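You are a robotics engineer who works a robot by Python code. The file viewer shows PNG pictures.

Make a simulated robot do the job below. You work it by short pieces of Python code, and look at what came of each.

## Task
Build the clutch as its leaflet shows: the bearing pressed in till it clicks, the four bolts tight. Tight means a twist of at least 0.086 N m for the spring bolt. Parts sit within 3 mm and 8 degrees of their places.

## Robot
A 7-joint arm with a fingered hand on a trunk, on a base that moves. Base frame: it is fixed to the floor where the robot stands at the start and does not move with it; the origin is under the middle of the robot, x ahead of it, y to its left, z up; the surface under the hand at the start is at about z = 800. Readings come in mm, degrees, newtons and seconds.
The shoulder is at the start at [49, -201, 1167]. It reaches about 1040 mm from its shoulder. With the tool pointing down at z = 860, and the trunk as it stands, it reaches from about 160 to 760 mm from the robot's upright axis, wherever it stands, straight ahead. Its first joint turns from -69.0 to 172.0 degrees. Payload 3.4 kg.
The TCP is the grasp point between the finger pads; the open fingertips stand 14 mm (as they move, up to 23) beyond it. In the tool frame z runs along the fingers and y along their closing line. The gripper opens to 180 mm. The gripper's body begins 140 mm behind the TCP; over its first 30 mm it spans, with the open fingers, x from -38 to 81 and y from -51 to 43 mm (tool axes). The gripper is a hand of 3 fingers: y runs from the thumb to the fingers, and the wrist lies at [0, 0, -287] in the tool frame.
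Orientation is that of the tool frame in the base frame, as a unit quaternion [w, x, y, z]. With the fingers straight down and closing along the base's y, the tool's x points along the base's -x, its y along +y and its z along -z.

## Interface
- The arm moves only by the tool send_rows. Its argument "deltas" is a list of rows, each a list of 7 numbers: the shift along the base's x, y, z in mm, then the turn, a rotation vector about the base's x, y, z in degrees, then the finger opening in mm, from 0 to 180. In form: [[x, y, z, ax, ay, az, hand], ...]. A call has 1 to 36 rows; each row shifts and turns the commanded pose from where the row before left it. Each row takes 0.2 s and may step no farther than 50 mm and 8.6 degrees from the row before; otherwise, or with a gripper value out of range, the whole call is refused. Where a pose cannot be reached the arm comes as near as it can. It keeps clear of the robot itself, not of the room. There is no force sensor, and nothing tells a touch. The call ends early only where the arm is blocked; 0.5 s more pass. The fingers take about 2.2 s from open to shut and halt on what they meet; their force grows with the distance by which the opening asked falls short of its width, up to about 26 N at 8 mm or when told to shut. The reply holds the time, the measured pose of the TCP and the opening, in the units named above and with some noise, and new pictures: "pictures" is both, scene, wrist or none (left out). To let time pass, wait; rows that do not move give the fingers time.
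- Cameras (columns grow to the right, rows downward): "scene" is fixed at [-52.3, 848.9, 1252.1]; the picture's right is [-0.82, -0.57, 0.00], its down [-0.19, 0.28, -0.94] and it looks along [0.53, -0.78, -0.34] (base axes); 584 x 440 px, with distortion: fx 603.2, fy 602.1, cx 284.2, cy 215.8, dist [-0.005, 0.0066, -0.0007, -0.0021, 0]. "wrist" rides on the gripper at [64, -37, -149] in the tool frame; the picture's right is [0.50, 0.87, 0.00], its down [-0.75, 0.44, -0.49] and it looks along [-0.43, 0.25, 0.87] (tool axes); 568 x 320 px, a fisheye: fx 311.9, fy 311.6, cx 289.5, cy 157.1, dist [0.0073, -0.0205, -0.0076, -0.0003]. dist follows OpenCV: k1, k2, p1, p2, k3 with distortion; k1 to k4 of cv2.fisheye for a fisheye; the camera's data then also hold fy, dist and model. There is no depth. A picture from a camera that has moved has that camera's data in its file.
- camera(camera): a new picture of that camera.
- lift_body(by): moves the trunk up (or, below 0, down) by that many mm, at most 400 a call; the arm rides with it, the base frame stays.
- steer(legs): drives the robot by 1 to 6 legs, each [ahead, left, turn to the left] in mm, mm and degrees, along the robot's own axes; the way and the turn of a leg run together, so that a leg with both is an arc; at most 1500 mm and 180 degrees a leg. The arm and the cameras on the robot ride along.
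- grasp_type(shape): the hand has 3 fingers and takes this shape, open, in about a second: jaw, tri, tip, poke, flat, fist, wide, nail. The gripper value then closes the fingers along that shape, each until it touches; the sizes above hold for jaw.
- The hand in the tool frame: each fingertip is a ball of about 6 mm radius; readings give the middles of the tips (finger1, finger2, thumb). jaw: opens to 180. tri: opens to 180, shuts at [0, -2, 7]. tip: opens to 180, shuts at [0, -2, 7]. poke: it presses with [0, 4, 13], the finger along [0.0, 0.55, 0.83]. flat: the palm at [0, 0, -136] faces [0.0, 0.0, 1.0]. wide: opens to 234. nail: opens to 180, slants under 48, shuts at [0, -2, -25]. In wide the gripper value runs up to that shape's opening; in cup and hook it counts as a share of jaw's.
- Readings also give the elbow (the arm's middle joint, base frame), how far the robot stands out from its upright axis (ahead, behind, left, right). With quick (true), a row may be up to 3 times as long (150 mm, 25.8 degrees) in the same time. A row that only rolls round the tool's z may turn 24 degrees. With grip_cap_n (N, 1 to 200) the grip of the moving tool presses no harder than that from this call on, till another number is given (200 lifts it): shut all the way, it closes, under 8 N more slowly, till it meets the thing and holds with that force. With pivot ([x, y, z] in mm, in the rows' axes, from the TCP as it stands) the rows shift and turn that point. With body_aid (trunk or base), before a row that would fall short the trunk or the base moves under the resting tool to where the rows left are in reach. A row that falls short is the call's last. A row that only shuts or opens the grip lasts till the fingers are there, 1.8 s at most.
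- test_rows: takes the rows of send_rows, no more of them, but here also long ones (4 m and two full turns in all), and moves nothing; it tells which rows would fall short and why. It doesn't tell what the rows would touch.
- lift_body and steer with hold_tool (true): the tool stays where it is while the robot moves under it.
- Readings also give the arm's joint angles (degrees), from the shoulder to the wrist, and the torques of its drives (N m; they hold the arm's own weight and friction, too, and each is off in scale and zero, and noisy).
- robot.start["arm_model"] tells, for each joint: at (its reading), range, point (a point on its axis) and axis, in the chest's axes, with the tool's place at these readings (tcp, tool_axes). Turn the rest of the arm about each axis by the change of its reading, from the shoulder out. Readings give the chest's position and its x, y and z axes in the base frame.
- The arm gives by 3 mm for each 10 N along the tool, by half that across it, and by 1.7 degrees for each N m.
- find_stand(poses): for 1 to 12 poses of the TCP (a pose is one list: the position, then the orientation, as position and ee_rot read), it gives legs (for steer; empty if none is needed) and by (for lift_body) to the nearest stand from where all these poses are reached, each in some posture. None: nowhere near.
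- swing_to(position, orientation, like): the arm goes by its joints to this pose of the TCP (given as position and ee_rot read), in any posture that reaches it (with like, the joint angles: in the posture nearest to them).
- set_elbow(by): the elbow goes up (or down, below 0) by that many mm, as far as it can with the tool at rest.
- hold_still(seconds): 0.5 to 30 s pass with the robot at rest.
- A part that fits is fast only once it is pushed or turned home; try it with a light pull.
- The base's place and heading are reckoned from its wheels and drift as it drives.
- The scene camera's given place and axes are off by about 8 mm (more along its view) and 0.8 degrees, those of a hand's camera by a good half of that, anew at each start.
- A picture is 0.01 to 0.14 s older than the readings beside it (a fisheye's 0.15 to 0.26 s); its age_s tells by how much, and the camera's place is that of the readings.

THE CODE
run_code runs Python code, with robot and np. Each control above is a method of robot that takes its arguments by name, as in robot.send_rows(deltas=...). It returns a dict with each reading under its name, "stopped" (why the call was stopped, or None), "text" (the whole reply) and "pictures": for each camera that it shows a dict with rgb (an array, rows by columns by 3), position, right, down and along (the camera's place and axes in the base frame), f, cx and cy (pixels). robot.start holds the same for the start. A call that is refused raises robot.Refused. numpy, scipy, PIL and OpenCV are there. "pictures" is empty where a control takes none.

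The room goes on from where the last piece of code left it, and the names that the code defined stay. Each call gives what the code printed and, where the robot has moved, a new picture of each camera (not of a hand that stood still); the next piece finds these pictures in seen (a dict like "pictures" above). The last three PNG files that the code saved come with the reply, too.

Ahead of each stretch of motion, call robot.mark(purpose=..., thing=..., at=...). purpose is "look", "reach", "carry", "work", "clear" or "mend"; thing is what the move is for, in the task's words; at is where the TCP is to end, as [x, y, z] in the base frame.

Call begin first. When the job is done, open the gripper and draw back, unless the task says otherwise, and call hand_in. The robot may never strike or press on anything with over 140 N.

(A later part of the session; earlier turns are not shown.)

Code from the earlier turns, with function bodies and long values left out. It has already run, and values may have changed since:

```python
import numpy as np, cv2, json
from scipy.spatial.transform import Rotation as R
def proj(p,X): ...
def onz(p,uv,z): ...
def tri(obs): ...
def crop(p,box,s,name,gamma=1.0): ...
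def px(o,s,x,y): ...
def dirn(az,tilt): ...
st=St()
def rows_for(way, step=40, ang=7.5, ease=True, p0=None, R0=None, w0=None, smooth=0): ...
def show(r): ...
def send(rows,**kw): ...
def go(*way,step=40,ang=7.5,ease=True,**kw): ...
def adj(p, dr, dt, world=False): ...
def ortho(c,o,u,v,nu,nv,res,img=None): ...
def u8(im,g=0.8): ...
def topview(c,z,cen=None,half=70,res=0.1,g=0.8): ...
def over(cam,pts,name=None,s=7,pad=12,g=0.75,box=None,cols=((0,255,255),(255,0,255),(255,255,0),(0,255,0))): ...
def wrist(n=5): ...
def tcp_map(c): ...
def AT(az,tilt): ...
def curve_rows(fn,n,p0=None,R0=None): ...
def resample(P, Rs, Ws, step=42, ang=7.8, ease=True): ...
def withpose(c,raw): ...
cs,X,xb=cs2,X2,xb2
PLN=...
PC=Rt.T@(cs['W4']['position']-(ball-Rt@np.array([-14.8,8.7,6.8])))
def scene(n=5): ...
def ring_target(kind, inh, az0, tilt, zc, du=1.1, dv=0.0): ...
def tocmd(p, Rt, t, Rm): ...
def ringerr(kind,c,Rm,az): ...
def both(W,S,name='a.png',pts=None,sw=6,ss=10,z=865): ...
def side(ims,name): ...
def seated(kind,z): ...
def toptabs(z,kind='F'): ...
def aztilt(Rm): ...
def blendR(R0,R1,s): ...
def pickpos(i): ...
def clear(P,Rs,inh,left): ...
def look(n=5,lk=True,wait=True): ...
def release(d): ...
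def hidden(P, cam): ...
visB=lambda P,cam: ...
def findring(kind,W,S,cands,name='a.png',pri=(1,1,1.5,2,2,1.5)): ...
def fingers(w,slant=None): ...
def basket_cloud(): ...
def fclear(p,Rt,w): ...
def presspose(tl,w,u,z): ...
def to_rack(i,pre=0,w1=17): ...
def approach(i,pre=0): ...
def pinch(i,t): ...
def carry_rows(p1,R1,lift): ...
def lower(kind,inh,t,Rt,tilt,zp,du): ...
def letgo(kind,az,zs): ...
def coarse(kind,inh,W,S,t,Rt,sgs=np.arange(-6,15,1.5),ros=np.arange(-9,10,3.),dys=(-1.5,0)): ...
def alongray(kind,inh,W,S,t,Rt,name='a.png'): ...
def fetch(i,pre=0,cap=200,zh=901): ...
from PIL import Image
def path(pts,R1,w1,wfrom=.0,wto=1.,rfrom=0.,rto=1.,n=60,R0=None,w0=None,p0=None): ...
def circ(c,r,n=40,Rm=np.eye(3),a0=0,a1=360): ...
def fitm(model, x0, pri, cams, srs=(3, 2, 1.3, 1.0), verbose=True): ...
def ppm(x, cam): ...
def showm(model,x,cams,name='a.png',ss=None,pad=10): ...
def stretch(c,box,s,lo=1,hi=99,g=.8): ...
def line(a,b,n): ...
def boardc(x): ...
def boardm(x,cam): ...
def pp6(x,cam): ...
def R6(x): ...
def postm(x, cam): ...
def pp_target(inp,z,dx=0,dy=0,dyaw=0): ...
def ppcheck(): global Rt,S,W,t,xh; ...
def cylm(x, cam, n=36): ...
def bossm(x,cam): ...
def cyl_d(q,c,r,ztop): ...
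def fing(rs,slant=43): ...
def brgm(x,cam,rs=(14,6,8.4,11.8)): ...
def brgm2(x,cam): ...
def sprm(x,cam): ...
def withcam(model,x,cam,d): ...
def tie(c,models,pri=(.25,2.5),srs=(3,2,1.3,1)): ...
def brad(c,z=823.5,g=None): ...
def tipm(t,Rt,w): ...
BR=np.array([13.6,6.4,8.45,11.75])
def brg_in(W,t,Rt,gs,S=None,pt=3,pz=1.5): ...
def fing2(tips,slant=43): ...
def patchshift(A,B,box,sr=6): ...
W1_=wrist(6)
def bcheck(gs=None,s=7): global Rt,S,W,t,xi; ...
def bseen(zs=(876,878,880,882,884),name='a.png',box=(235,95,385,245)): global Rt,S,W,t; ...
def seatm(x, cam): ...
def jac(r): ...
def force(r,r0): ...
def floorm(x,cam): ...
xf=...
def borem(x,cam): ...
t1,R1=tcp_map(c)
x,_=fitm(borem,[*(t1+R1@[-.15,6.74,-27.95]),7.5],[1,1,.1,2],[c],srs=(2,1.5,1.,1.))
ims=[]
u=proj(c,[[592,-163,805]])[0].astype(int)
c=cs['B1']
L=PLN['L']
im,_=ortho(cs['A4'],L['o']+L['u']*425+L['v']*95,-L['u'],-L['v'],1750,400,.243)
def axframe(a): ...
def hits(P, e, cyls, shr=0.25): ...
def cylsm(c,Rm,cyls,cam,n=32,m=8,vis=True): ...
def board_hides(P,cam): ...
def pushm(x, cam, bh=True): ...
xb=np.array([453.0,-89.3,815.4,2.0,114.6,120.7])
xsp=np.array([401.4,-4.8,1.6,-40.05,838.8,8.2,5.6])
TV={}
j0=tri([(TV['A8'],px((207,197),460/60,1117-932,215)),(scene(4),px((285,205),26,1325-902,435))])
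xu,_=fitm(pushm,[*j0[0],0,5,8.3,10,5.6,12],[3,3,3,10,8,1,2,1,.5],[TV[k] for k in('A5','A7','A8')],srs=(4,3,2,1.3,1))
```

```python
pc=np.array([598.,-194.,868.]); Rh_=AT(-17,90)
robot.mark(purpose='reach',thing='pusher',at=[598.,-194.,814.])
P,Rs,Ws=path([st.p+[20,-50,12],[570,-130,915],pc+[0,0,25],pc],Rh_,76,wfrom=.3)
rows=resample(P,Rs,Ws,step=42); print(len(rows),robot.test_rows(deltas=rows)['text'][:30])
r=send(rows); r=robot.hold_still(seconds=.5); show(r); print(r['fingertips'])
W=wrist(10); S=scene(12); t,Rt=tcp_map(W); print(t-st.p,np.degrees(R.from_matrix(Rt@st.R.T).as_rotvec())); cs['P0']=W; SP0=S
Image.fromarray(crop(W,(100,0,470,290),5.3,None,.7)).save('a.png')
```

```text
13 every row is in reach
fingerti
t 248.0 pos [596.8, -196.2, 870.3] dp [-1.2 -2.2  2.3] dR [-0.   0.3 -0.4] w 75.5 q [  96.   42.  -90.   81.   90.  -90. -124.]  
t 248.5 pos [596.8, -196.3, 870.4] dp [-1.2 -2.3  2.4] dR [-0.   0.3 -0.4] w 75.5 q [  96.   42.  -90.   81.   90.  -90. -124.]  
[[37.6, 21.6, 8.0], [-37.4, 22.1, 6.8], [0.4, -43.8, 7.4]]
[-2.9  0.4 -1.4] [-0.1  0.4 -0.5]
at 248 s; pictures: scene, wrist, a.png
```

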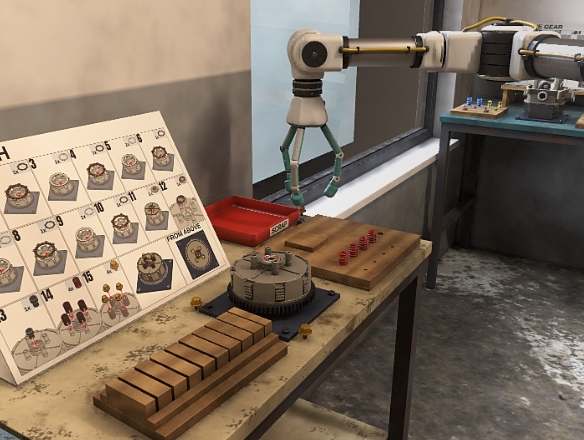

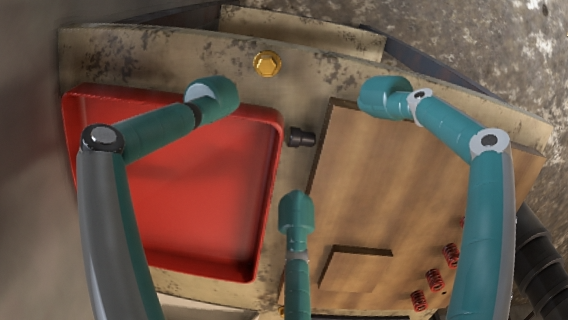

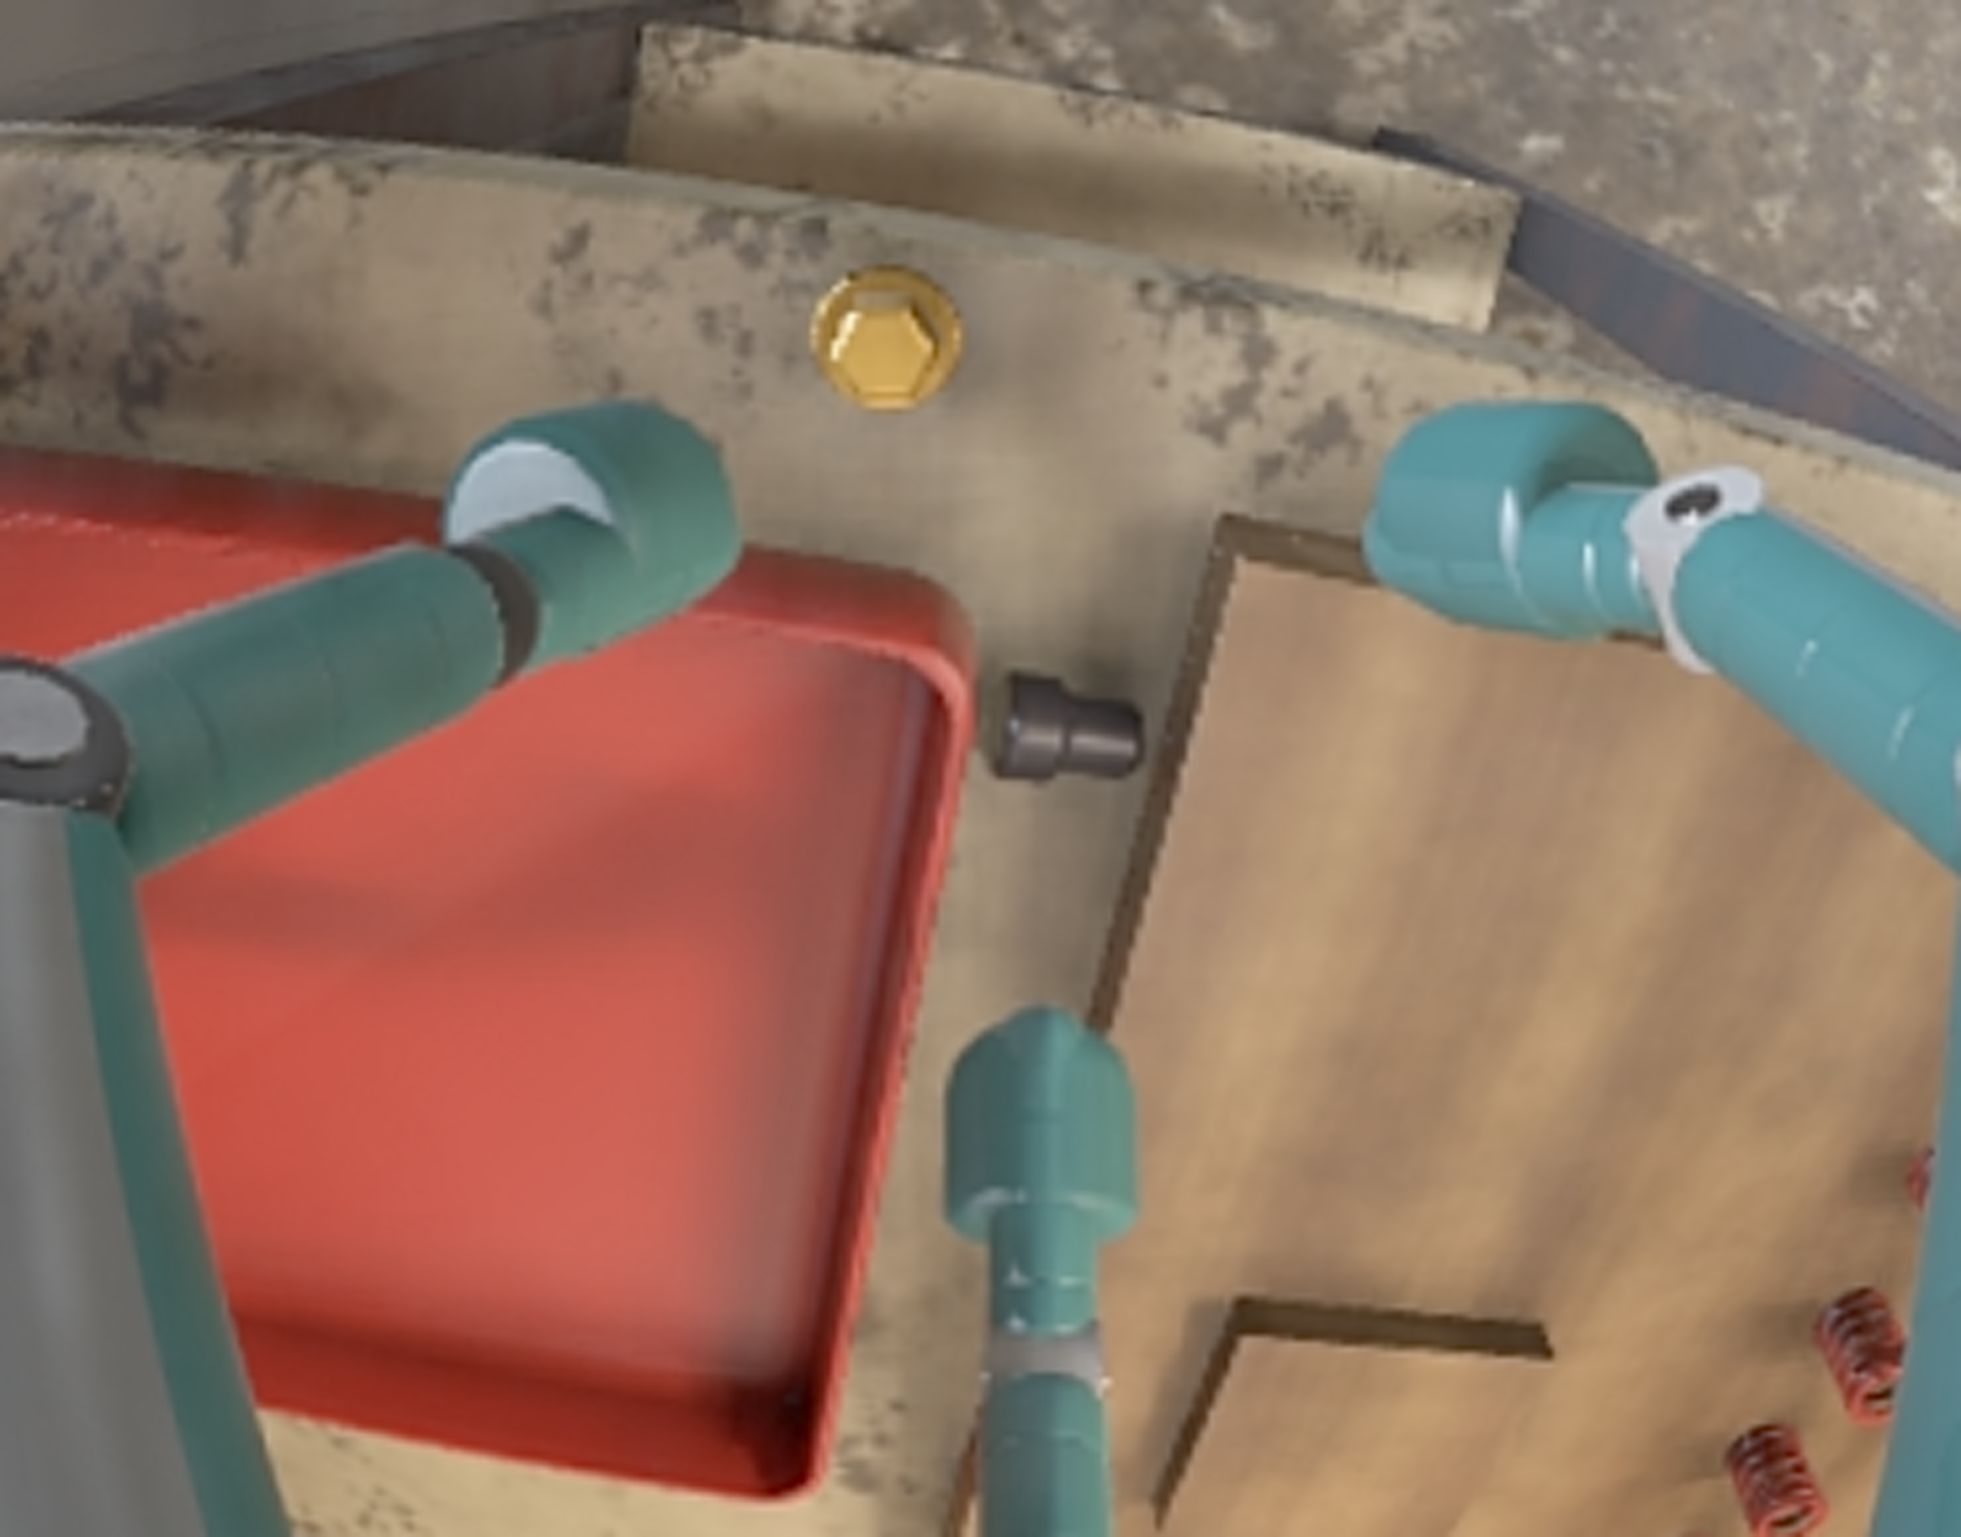

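```python
def bycmd(W,off,rot=(0.15,0.3,-.4)):
    # place the wrist camera from the commanded pose plus a known offset (free of reading noise)
    t,Rt=tcp_map(W); Rw=R.from_rotvec(np.radians(rot)).as_matrix()@st.R; Q=Rw@Rt.T
    return adj(W,np.degrees(R.from_matrix(Q).as_rotvec()),st.p+off+Rw@PC-W['position'],True)
OP=np.array([-1.5,0,-2.7]); Wc=bycmd(W,OP); print(tcp_map(Wc)[0]); cs['P0']=Wc
q=lambda x,y,z: np.round(onz(Wc,px((100,0),5.3,x,y)[None],z)[0],1).tolist()
print('board corner foot',q(1222,513,797.3),'top',q(1238,560,815.4),'edge further',q(1113,1025,815.4),q(1092,1020,797.3),'right side',q(1365,583,815.4))
print('tray foot',q(780,550,797.3),q(250,470,797.3),q(935,583,797.3),q(972,650,797.3),'rim',[q(965,740,z) for z in(825,830,835)],[q(750,617,z) for z in(825,830,835)],[q(825,1480,z) for z in(825,830,835)])
print('table edge',q(880,222,797.3),q(1400,335,797.3),'bolt hex top',q(883,350,817),'flange',q(886,337,808))
print('block',q(1240,1297,815.4),q(1540,1323,815.4),q(1238,1333,827.4),q(1553,1358,827.4),q(1160,1528,827.4))
j=onz(Wc,px((100,0),5.3,1063,731)[None],805.4)[0]
xu,_=fitm(lambda x,c:pushm(x,c,False),[*j,-12,5,8.2,9,6,12],[2,2,.05,8,5,1,2,1,2],[Wc],srs=(3,2,1.3,1))
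def grid(im,cen,half,res,stp=10):
    im=im.copy()
    for v in np.arange(np.ceil((cen[0]-half)/stp)*stp,cen[0]+half,stp):
        y=int((cen[0]+half-v)/res); cv2.line(im,(0,y),(im.shape[1],y),(0,255,255),1); cv2.putText(im,str(int(v)),(2,y-2),0,.45,(255,255,255),1)
    for v in np.arange(np.ceil((cen[1]-half)/stp)*stp,cen[1]+half,stp):
        x=int((cen[1]+half-v)/res); cv2.line(im,(x,0),(x,im.shape[0]),(0,255,255),1); cv2.putText(im,str(int(v)),(x+2,12),0,.4,(255,255,255),1)
    return im
cen=np.array([600,-190.]); side([grid(topview(Wc,797.3,cen,55,.1),cen,55,.1),over(Wc,[pushm(xu,Wc,False)[0][pushm(xu,Wc,False)[2]>0]],s=18,pad=6,g=.55)],'a.png')
```

```text
[ 596.5 -194.   865.3]
board corner foot [571.4, -202.3, 797.3] top [571.4, -202.0, 815.4] edge further [568.6, -125.4, 815.4] [567.9, -112.8, 797.3] right side [553.9, -202.9, 815.4]
tray foot [631.2, -183.2, 797.3] [712.4, -181.1, 797.3] [608.6, -182.9, 797.3] [601.2, -173.7, 797.3] rim [[601.6, -173.0, 825.0], [602.0, -175.5, 830.0], [602.4, -178.0, 835.0]] [[631.9, -184.3, 825.0], [631.5, -186.5, 830.0], [631.2, -188.8, 835.0]] [[595.7, -15.8, 825.0], [596.3, -22.4, 830.0], [596.8, -29.0, 835.0]]
table edge [626.3, -232.2, 797.3] [554.3, -233.5, 797.3] bolt hex top [622.1, -219.8, 817.0] flange [622.2, -219.3, 808.0]
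block [531.1, -71.7, 815.4] [472.3, -73.8, 815.4] [533.9, -74.8, 827.4] [474.2, -77.0, 827.4] [530.9, -17.5, 827.4]
fit [ 588.55 -167.33  805.4    -1.16    7.61    7.75    6.4     5.67   15.19] score 41 of 57
at 248 s; pictures: a.png
```

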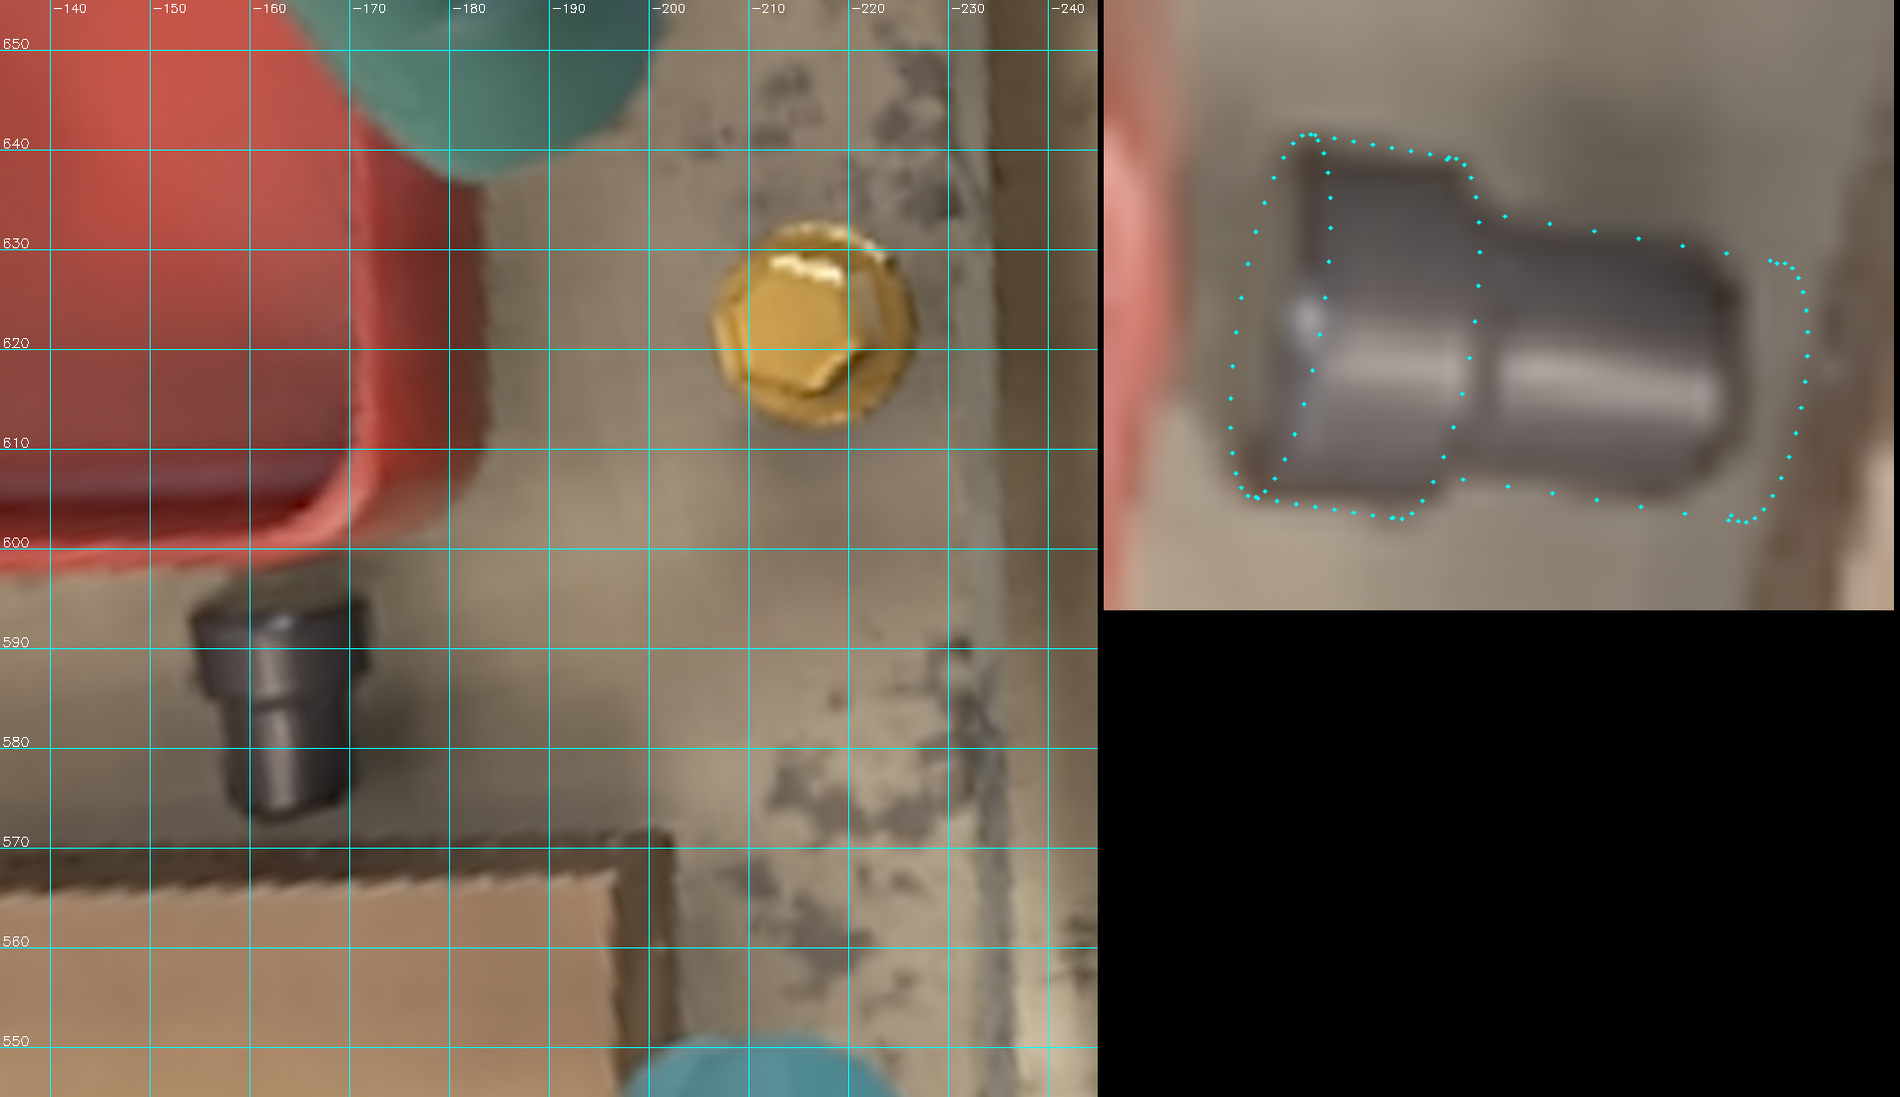

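```python
u4=px((100,0),5.3,883,350)
for k,u in(('A5',px((100,0),5.5,345,1068)),):
    print(tri([(Wc,u4),(cs[k],u)]),tri([(Wc,u4),(SP0,px((285,205),26,1338-902,55))]))
def tri3(F2,a,th):
    F2=np.array(F2,float); F1=F2+a*dirn(th,0)[:2]; T_=F2+a*dirn(th+60,0)[:2]; return (F2+F1+T_)/3,th+90,2*(a/3**.5-6.4)
KEY=[tri3((586,-149.5),66,-108),tri3((586,-164),50,-101.5),tri3((586,-175),34,-101),tri3((586.5,-181),26,-105)]; print(KEY)
def box_d(q,lo,hi,rad=0):
    lo=np.array(lo,float); hi=np.array(hi,float); d=np.maximum(np.maximum(lo+[rad,rad,0]-q,q-hi+[rad,rad,0]),0); h=np.maximum(np.hypot(d[:,0],d[:,1])-rad,0); return np.hypot(h,d[:,2])
def obst(p,Rt_,w):
    q=np.vstack(fingers(w))@Rt_.T+p; qb=q.copy(); qb[:,0]+=(q[:,1]+202)*.036
    return [round(float(v)-6,1) for v in(box_d(qb,(300,-202,700),(571.4,40,815.4)).min(),box_d(q,(601,-185,700),(750,-20,830),8).min(),min(cyl_d(q,(622.1,-219.5),9.9,811).min(),cyl_d(q,(622.1,-219.5),6.6,819).min()))]
def key(s):
    i=min(int(s),len(KEY)-2); f=s-i; return [KEY[i][k]*(1-f)+KEY[i+1][k]*f for k in range(3)]
for s in np.arange(0,3.01,.25):
    c,az,w=key(s); print(s,np.round(c,1),round(az),round(w,1),obst(np.r_[c,811.3],AT(az,90),w))
```

```text
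(array([ 622.1, -219.5,  816.6]), [array([-0.2,  0.3]), array([-0.2, -0.2])]) (array([ 622. , -220.1,  818.2]), [array([ 0.1, -0. ]), array([-0., -0.])])
[(array([ 593.9, -186.8]), -18, 63.4102355330306), (array([ 595.2, -191.4]), -11.5, 44.93502691896258), (array([ 592.4, -193.6]), -11, 26.45981830489455), (array([ 590.4, -195.5]), -15, 17.22221399786054)]
0.0 [ 593.9 -186.8] -18 63.4 [4.3, 7.5, 6.6]
0.25 [ 594.2 -187.9] -16 58.8 [4.6, 7.0, 6.5]
0.5 [ 594.5 -189.1] -15 54.2 [4.9, 6.6, 6.5]
0.75 [ 594.9 -190.2] -13 49.6 [5.1, 6.3, 6.4]
1.0 [ 595.2 -191.4] -12 44.9 [5.8, 6.1, 6.3]
1.25 [ 594.5 -191.9] -11 40.3 [5.1, 6.2, 5.7]
1.5 [ 593.8 -192.5] -11 35.7 [4.6, 6.2, 5.2]
1.75 [ 593.1 -193. ] -11 31.1 [4.3, 6.2, 5.0]
2.0 [ 592.4 -193.6] -11 26.5 [4.1, 6.3, 4.9]
2.25 [ 591.9 -194. ] -12 24.2 [3.7, 6.9, 4.4]
2.5 [ 591.4 -194.5] -13 21.8 [3.4, 7.4, 3.9]
2.75 [ 590.9 -195. ] -14 19.5 [3.0, 8.1, 3.6]
3.0 [ 590.4 -195.5] -15 17.2 [2.7, 8.8, 3.3]
at 248 s; pictures: none, as the robot has not moved
```

```python
c,az,w=key(0); pc=np.r_[c,811.6]-OP
r=go((pc+[0,0,24],AT(az,90),w),(pc+[0,0,6],AT(az,90),w),(pc,AT(az,90),w),step=16,ease=False,grip_cap_n=5)
def pcheck(x0s,box=(225,60,375,200),s=7,z=805.2):
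    global W,S,t,Rt,xu
    r=robot.hold_still(seconds=.5); show(r); print(r['fingertips'])
    W=bycmd(wrist(8),OP); S=scene(8); t,Rt=tcp_map(W)
    m=lambda x,c: pushm(np.r_[x,PU],c,False)
    xu,sco=max((fitm(m,x0,[2,2,.3,10,2],[W],srs=(3,2,1.3,1),verbose=False) for x0 in x0s),key=lambda o:o[1]); print('pusher',np.round(xu,1).tolist(),round(sco))
    P,T,v=m(xu,W); tips=np.array(r['fingertips'])@Rt.T+t; print('tips',tips.tolist().__repr__()[:0],np.round(tips,1).tolist())
    side([over(W,[P[v>0],tips],s=s,box=box,g=.6),crop(S,(275,180,345,240),12,None,.7)],'a.png')
PU=np.array([7.9,7.6,5.7,12.])
pcheck([[588,-167.3,805.2,-1,9]])
```

```text
t 249.9 pos [594.4, -188.2, 817.1] dp [-1.  -1.4  2.8] dR [-0.4  0.4 -0.3] w 63.9 q [  93.   42.  -94.   82.   88.  -85. -122.]  
t 250.4 pos [594.4, -188.2, 817.0] dp [-1.  -1.4  2.7] dR [-0.6  0.3 -0.4] w 63.9 q [  93.   42.  -94.   82.   88.  -85. -122.]  
[[32.5, 19.6, 7.0], [-32.6, 18.7, 6.9], [0.5, -37.8, 6.7]]
pusher [588.0, -168.0, 805.3, 0.8, 7.2] 36
tips  [[565.0, -211.4, 804.7], [586.4, -149.9, 804.8], [629.6, -199.2, 804.7]]
at 250 s; pictures: scene, wrist, a.png
```

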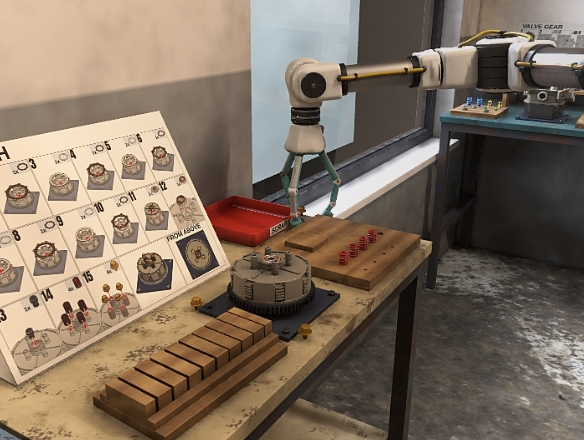

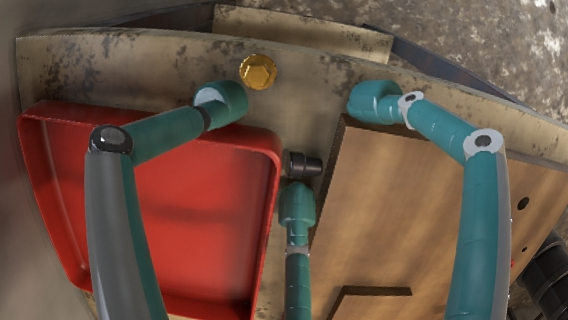

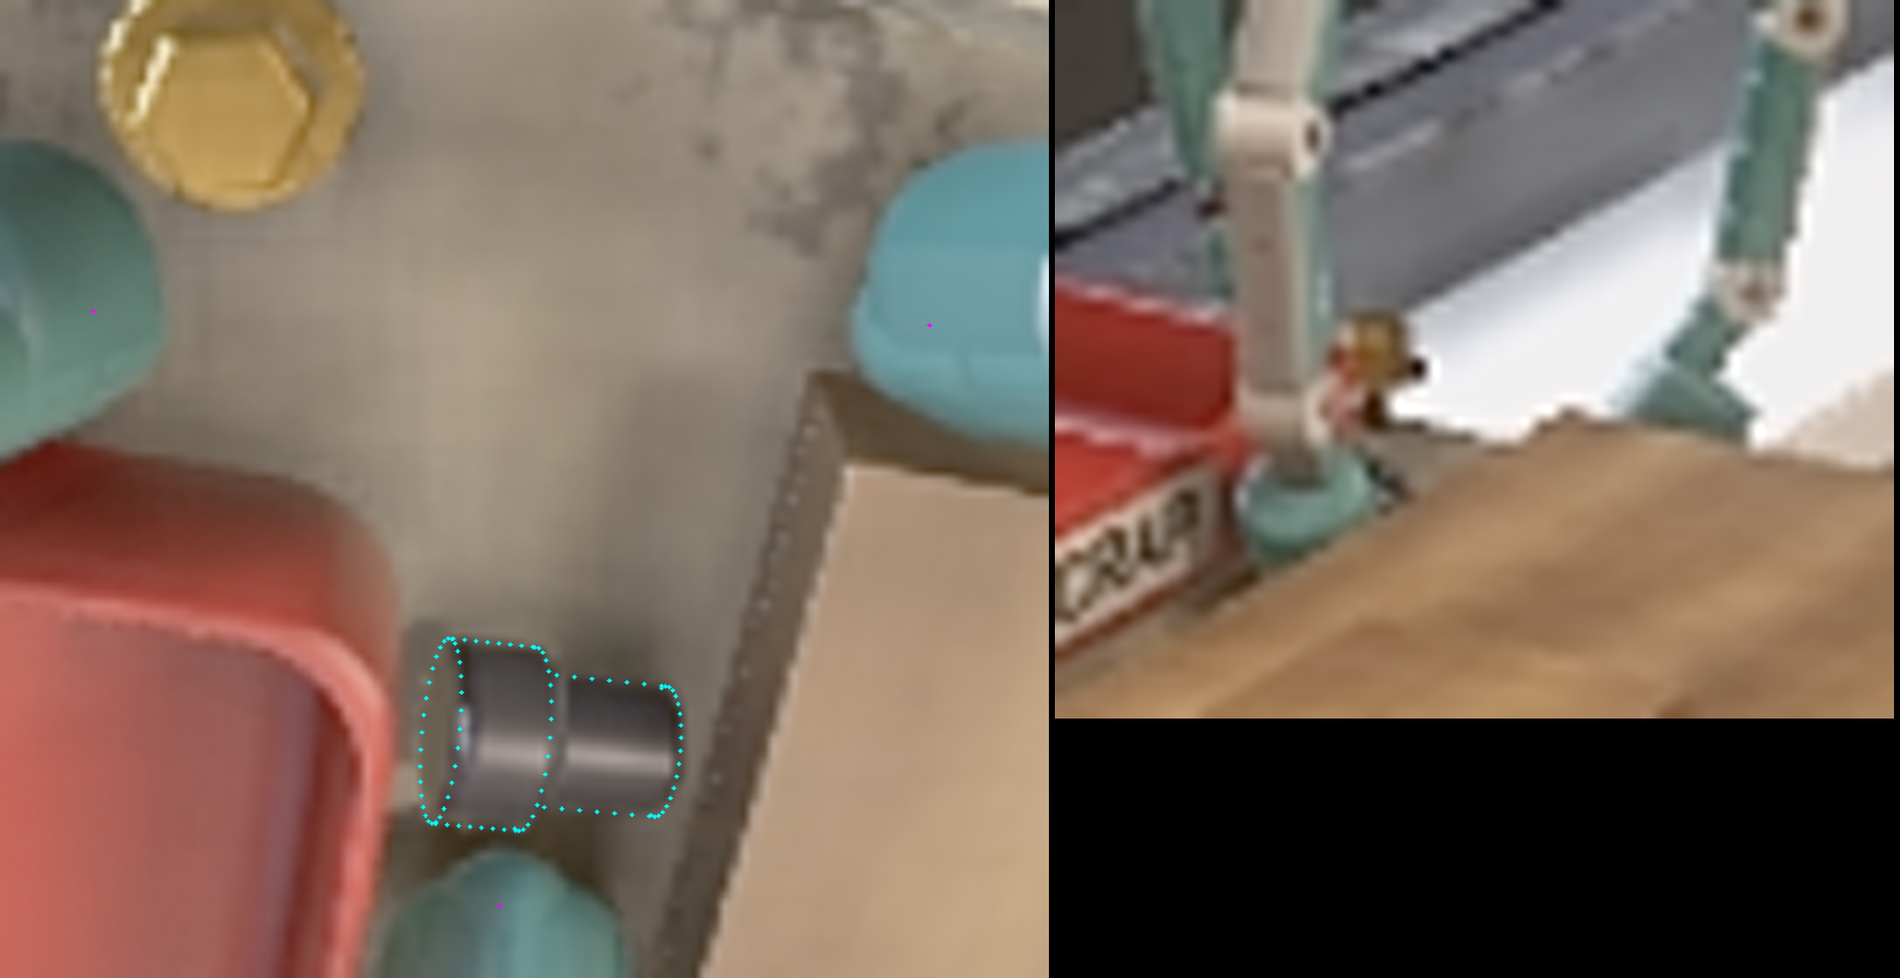

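```python
def sweep(s0,s1,n):
    def fn(f):
        c,az,w=key(s0+(s1-s0)*f); return np.r_[c,811.4]-OP,AT(az,90),w
    return curve_rows(fn,n)
r=send(sweep(0,2,9))
pcheck([[x,y,805.2,a,8] for x in(584,588) for y in(-186,-190) for a in(0,-20,-40)],box=(225,55,375,190))
```

```text
t 252.8 pos [593.3, -195.6, 816.0] dp [-0.6 -2.   1.9] dR [ 0.   0.3 -0.8] w 26.6 q [  92.   42.  -93.   82.   88.  -85. -129.]  
t 253.4 pos [593.3, -195.6, 816.0] dp [-0.6 -2.   1.9] dR [ 0.   0.3 -0.8] w 26.7 q [  92.   42.  -93.   82.   88.  -85. -129.]  
[[16.7, 10.1, 6.7], [-16.1, 9.3, 6.6], [-0.2, -19.5, 7.5]]
pusher [583.7, -190.6, 805.0, -33.1, 6.3] 22
tips  [[579.2, -207.9, 804.7], [586.4, -175.9, 804.9], [611.5, -197.2, 803.8]]
at 253 s; pictures: scene, wrist, a.png
```

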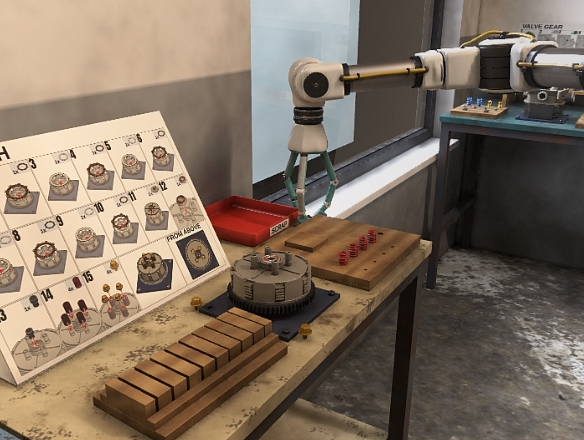

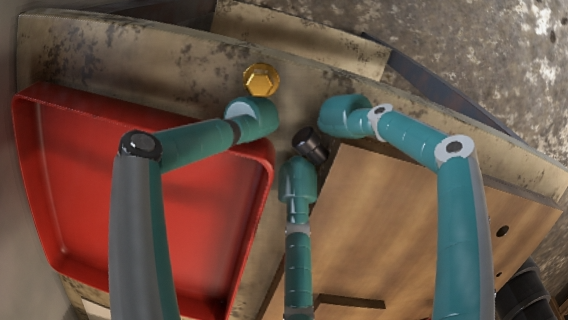

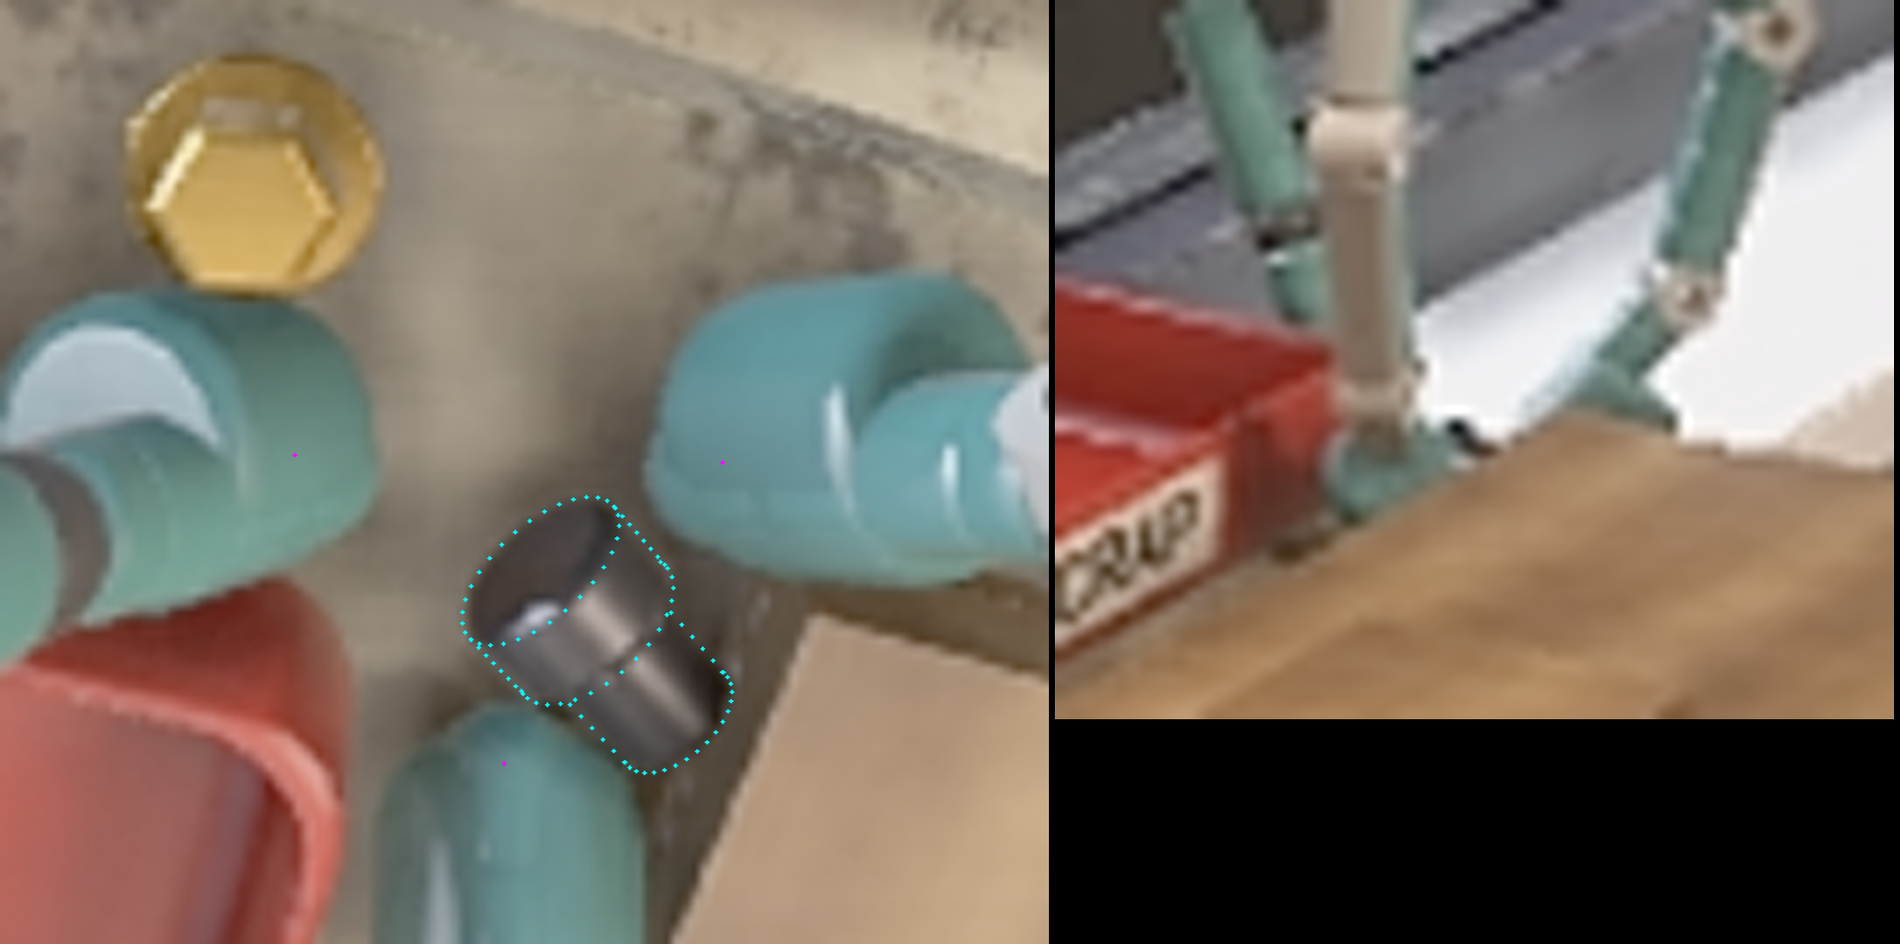

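```python
pc=np.array([590.2,-194.6,809.8])-OP
rows,_,_,_=rows_for([((st.p+pc)/2,AT(-12.5,90),22),(pc,AT(-14,90),17.5)],ease=False); rows+=[[0,0,0,0,0,0,0]]*3
r=send(rows,grip_cap_n=6)
pcheck([[x,y,805.4,a,8] for x in(584,587) for y in(-192,-194) for a in(-20,-35,-50)],box=(245,80,355,180),s=9)
```

```text
t 254.8 pos [591.5, -195.3, 814.9] dp [-0.2 -0.7  2.4] dR [ 0.1  0.2 -0.2] w 18.3 q [  92.   43.  -93.   82.   88.  -85. -126.]  
t 255.3 pos [591.6, -195.2, 815.0] dp [-0.1 -0.6  2.5] dR [ 0.1  0.2 -0.2] w 18.3 q [  92.   43.  -93.   82.   88.  -84. -126.]  
[[11.6, 5.5, 6.4], [-12.5, 4.8, 6.2], [-0.1, -10.1, 5.4]]
pusher [587.2, -193.5, 805.4, -31.2, 11.7] 12
tips  [[582.0, -204.5, 803.4], [588.6, -181.3, 803.6], [600.0, -197.0, 804.3]]
at 255 s; pictures: scene, wrist, a.png
```

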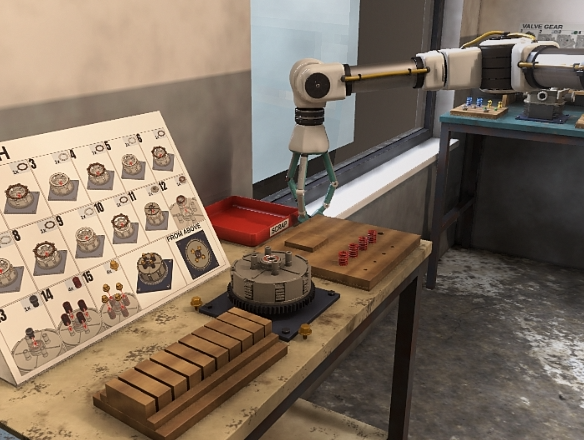

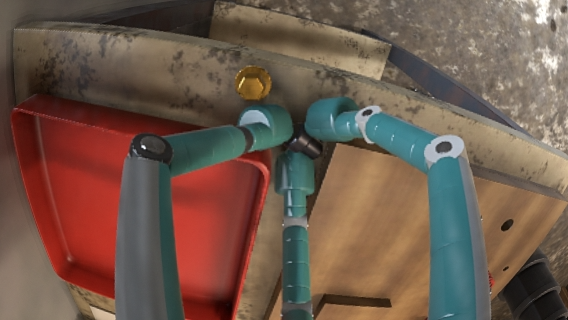

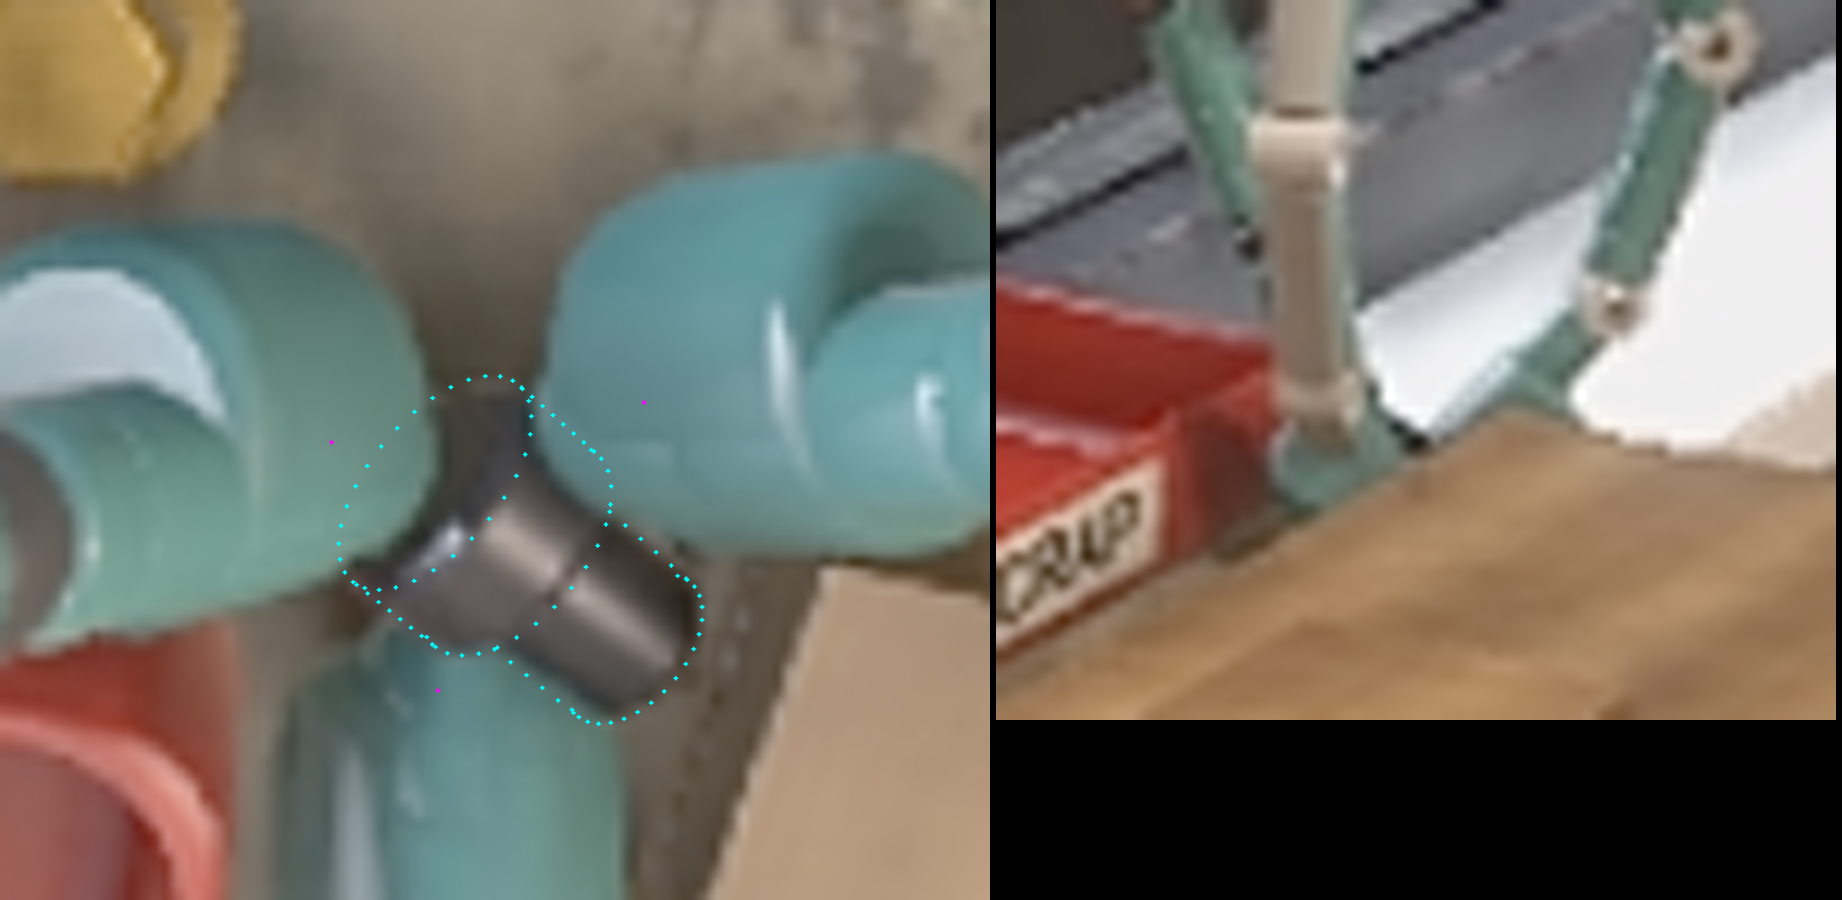

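```python
robot.mark(purpose='carry',thing='pusher',at=[505.,-70.,843.])
W0_=W
r=send([[0.5,0,3,0,0,0,0],[0,0,4,0,0,0,0]]); W1_=wrist(6); print(patchshift(W0_,W1_,(293,136,320,156)))
r=robot.hold_still(seconds=1.5); show(r); print(r['fingertips'])
W=bycmd(wrist(8),OP); t,Rt=tcp_map(W); print(patchshift(W1_,W,(293,136,320,156)))
m=lambda x,c: pushm(np.r_[x,PU],c,False)
xu,sco=max((fitm(m,[587.7+dx,-193.5+dy,812.4,a,8],[2,2,.7,10,6],[W],srs=(2,1.3,1),verbose=False) for dx in(-1,1) for dy in(-1,1) for a in(-20,-30)),key=lambda o:o[1]); print(xu,sco)
P,T,v=m(xu,W); side([crop(W0_,(265,100,340,175),11,None,.55),over(W,[P[v>0]],s=11,box=(265,100,340,175),g=.55)],'a.png')
```

```text
t 256.2 pos [590.6, -196.7, 820.2] dp [-1.6 -2.1  0.7] dR [ 0.1  0.2 -0.2] w 18.8 q [  93.   43.  -93.   83.   88.  -85. -126.]  
(array([ 0.1, -0. ]), np.float32(0.9612602))
t 257.7 pos [590.6, -196.6, 820.3] dp [-1.6 -2.   0.8] dR [ 0.1  0.2 -0.2] w 18.8 q [  93.   43.  -93.   83.   88.  -85. -126.]  
[[11.6, 5.5, 6.4], [-12.5, 4.8, 6.2], [-0.1, -10.1, 5.4]]
(array([-0., -0.]), np.float32(0.9989397))
[ 588.5 -194.   812.3  -29.8    9.5] 12.270525526770694
at 258 s; pictures: scene, wrist, a.png
```

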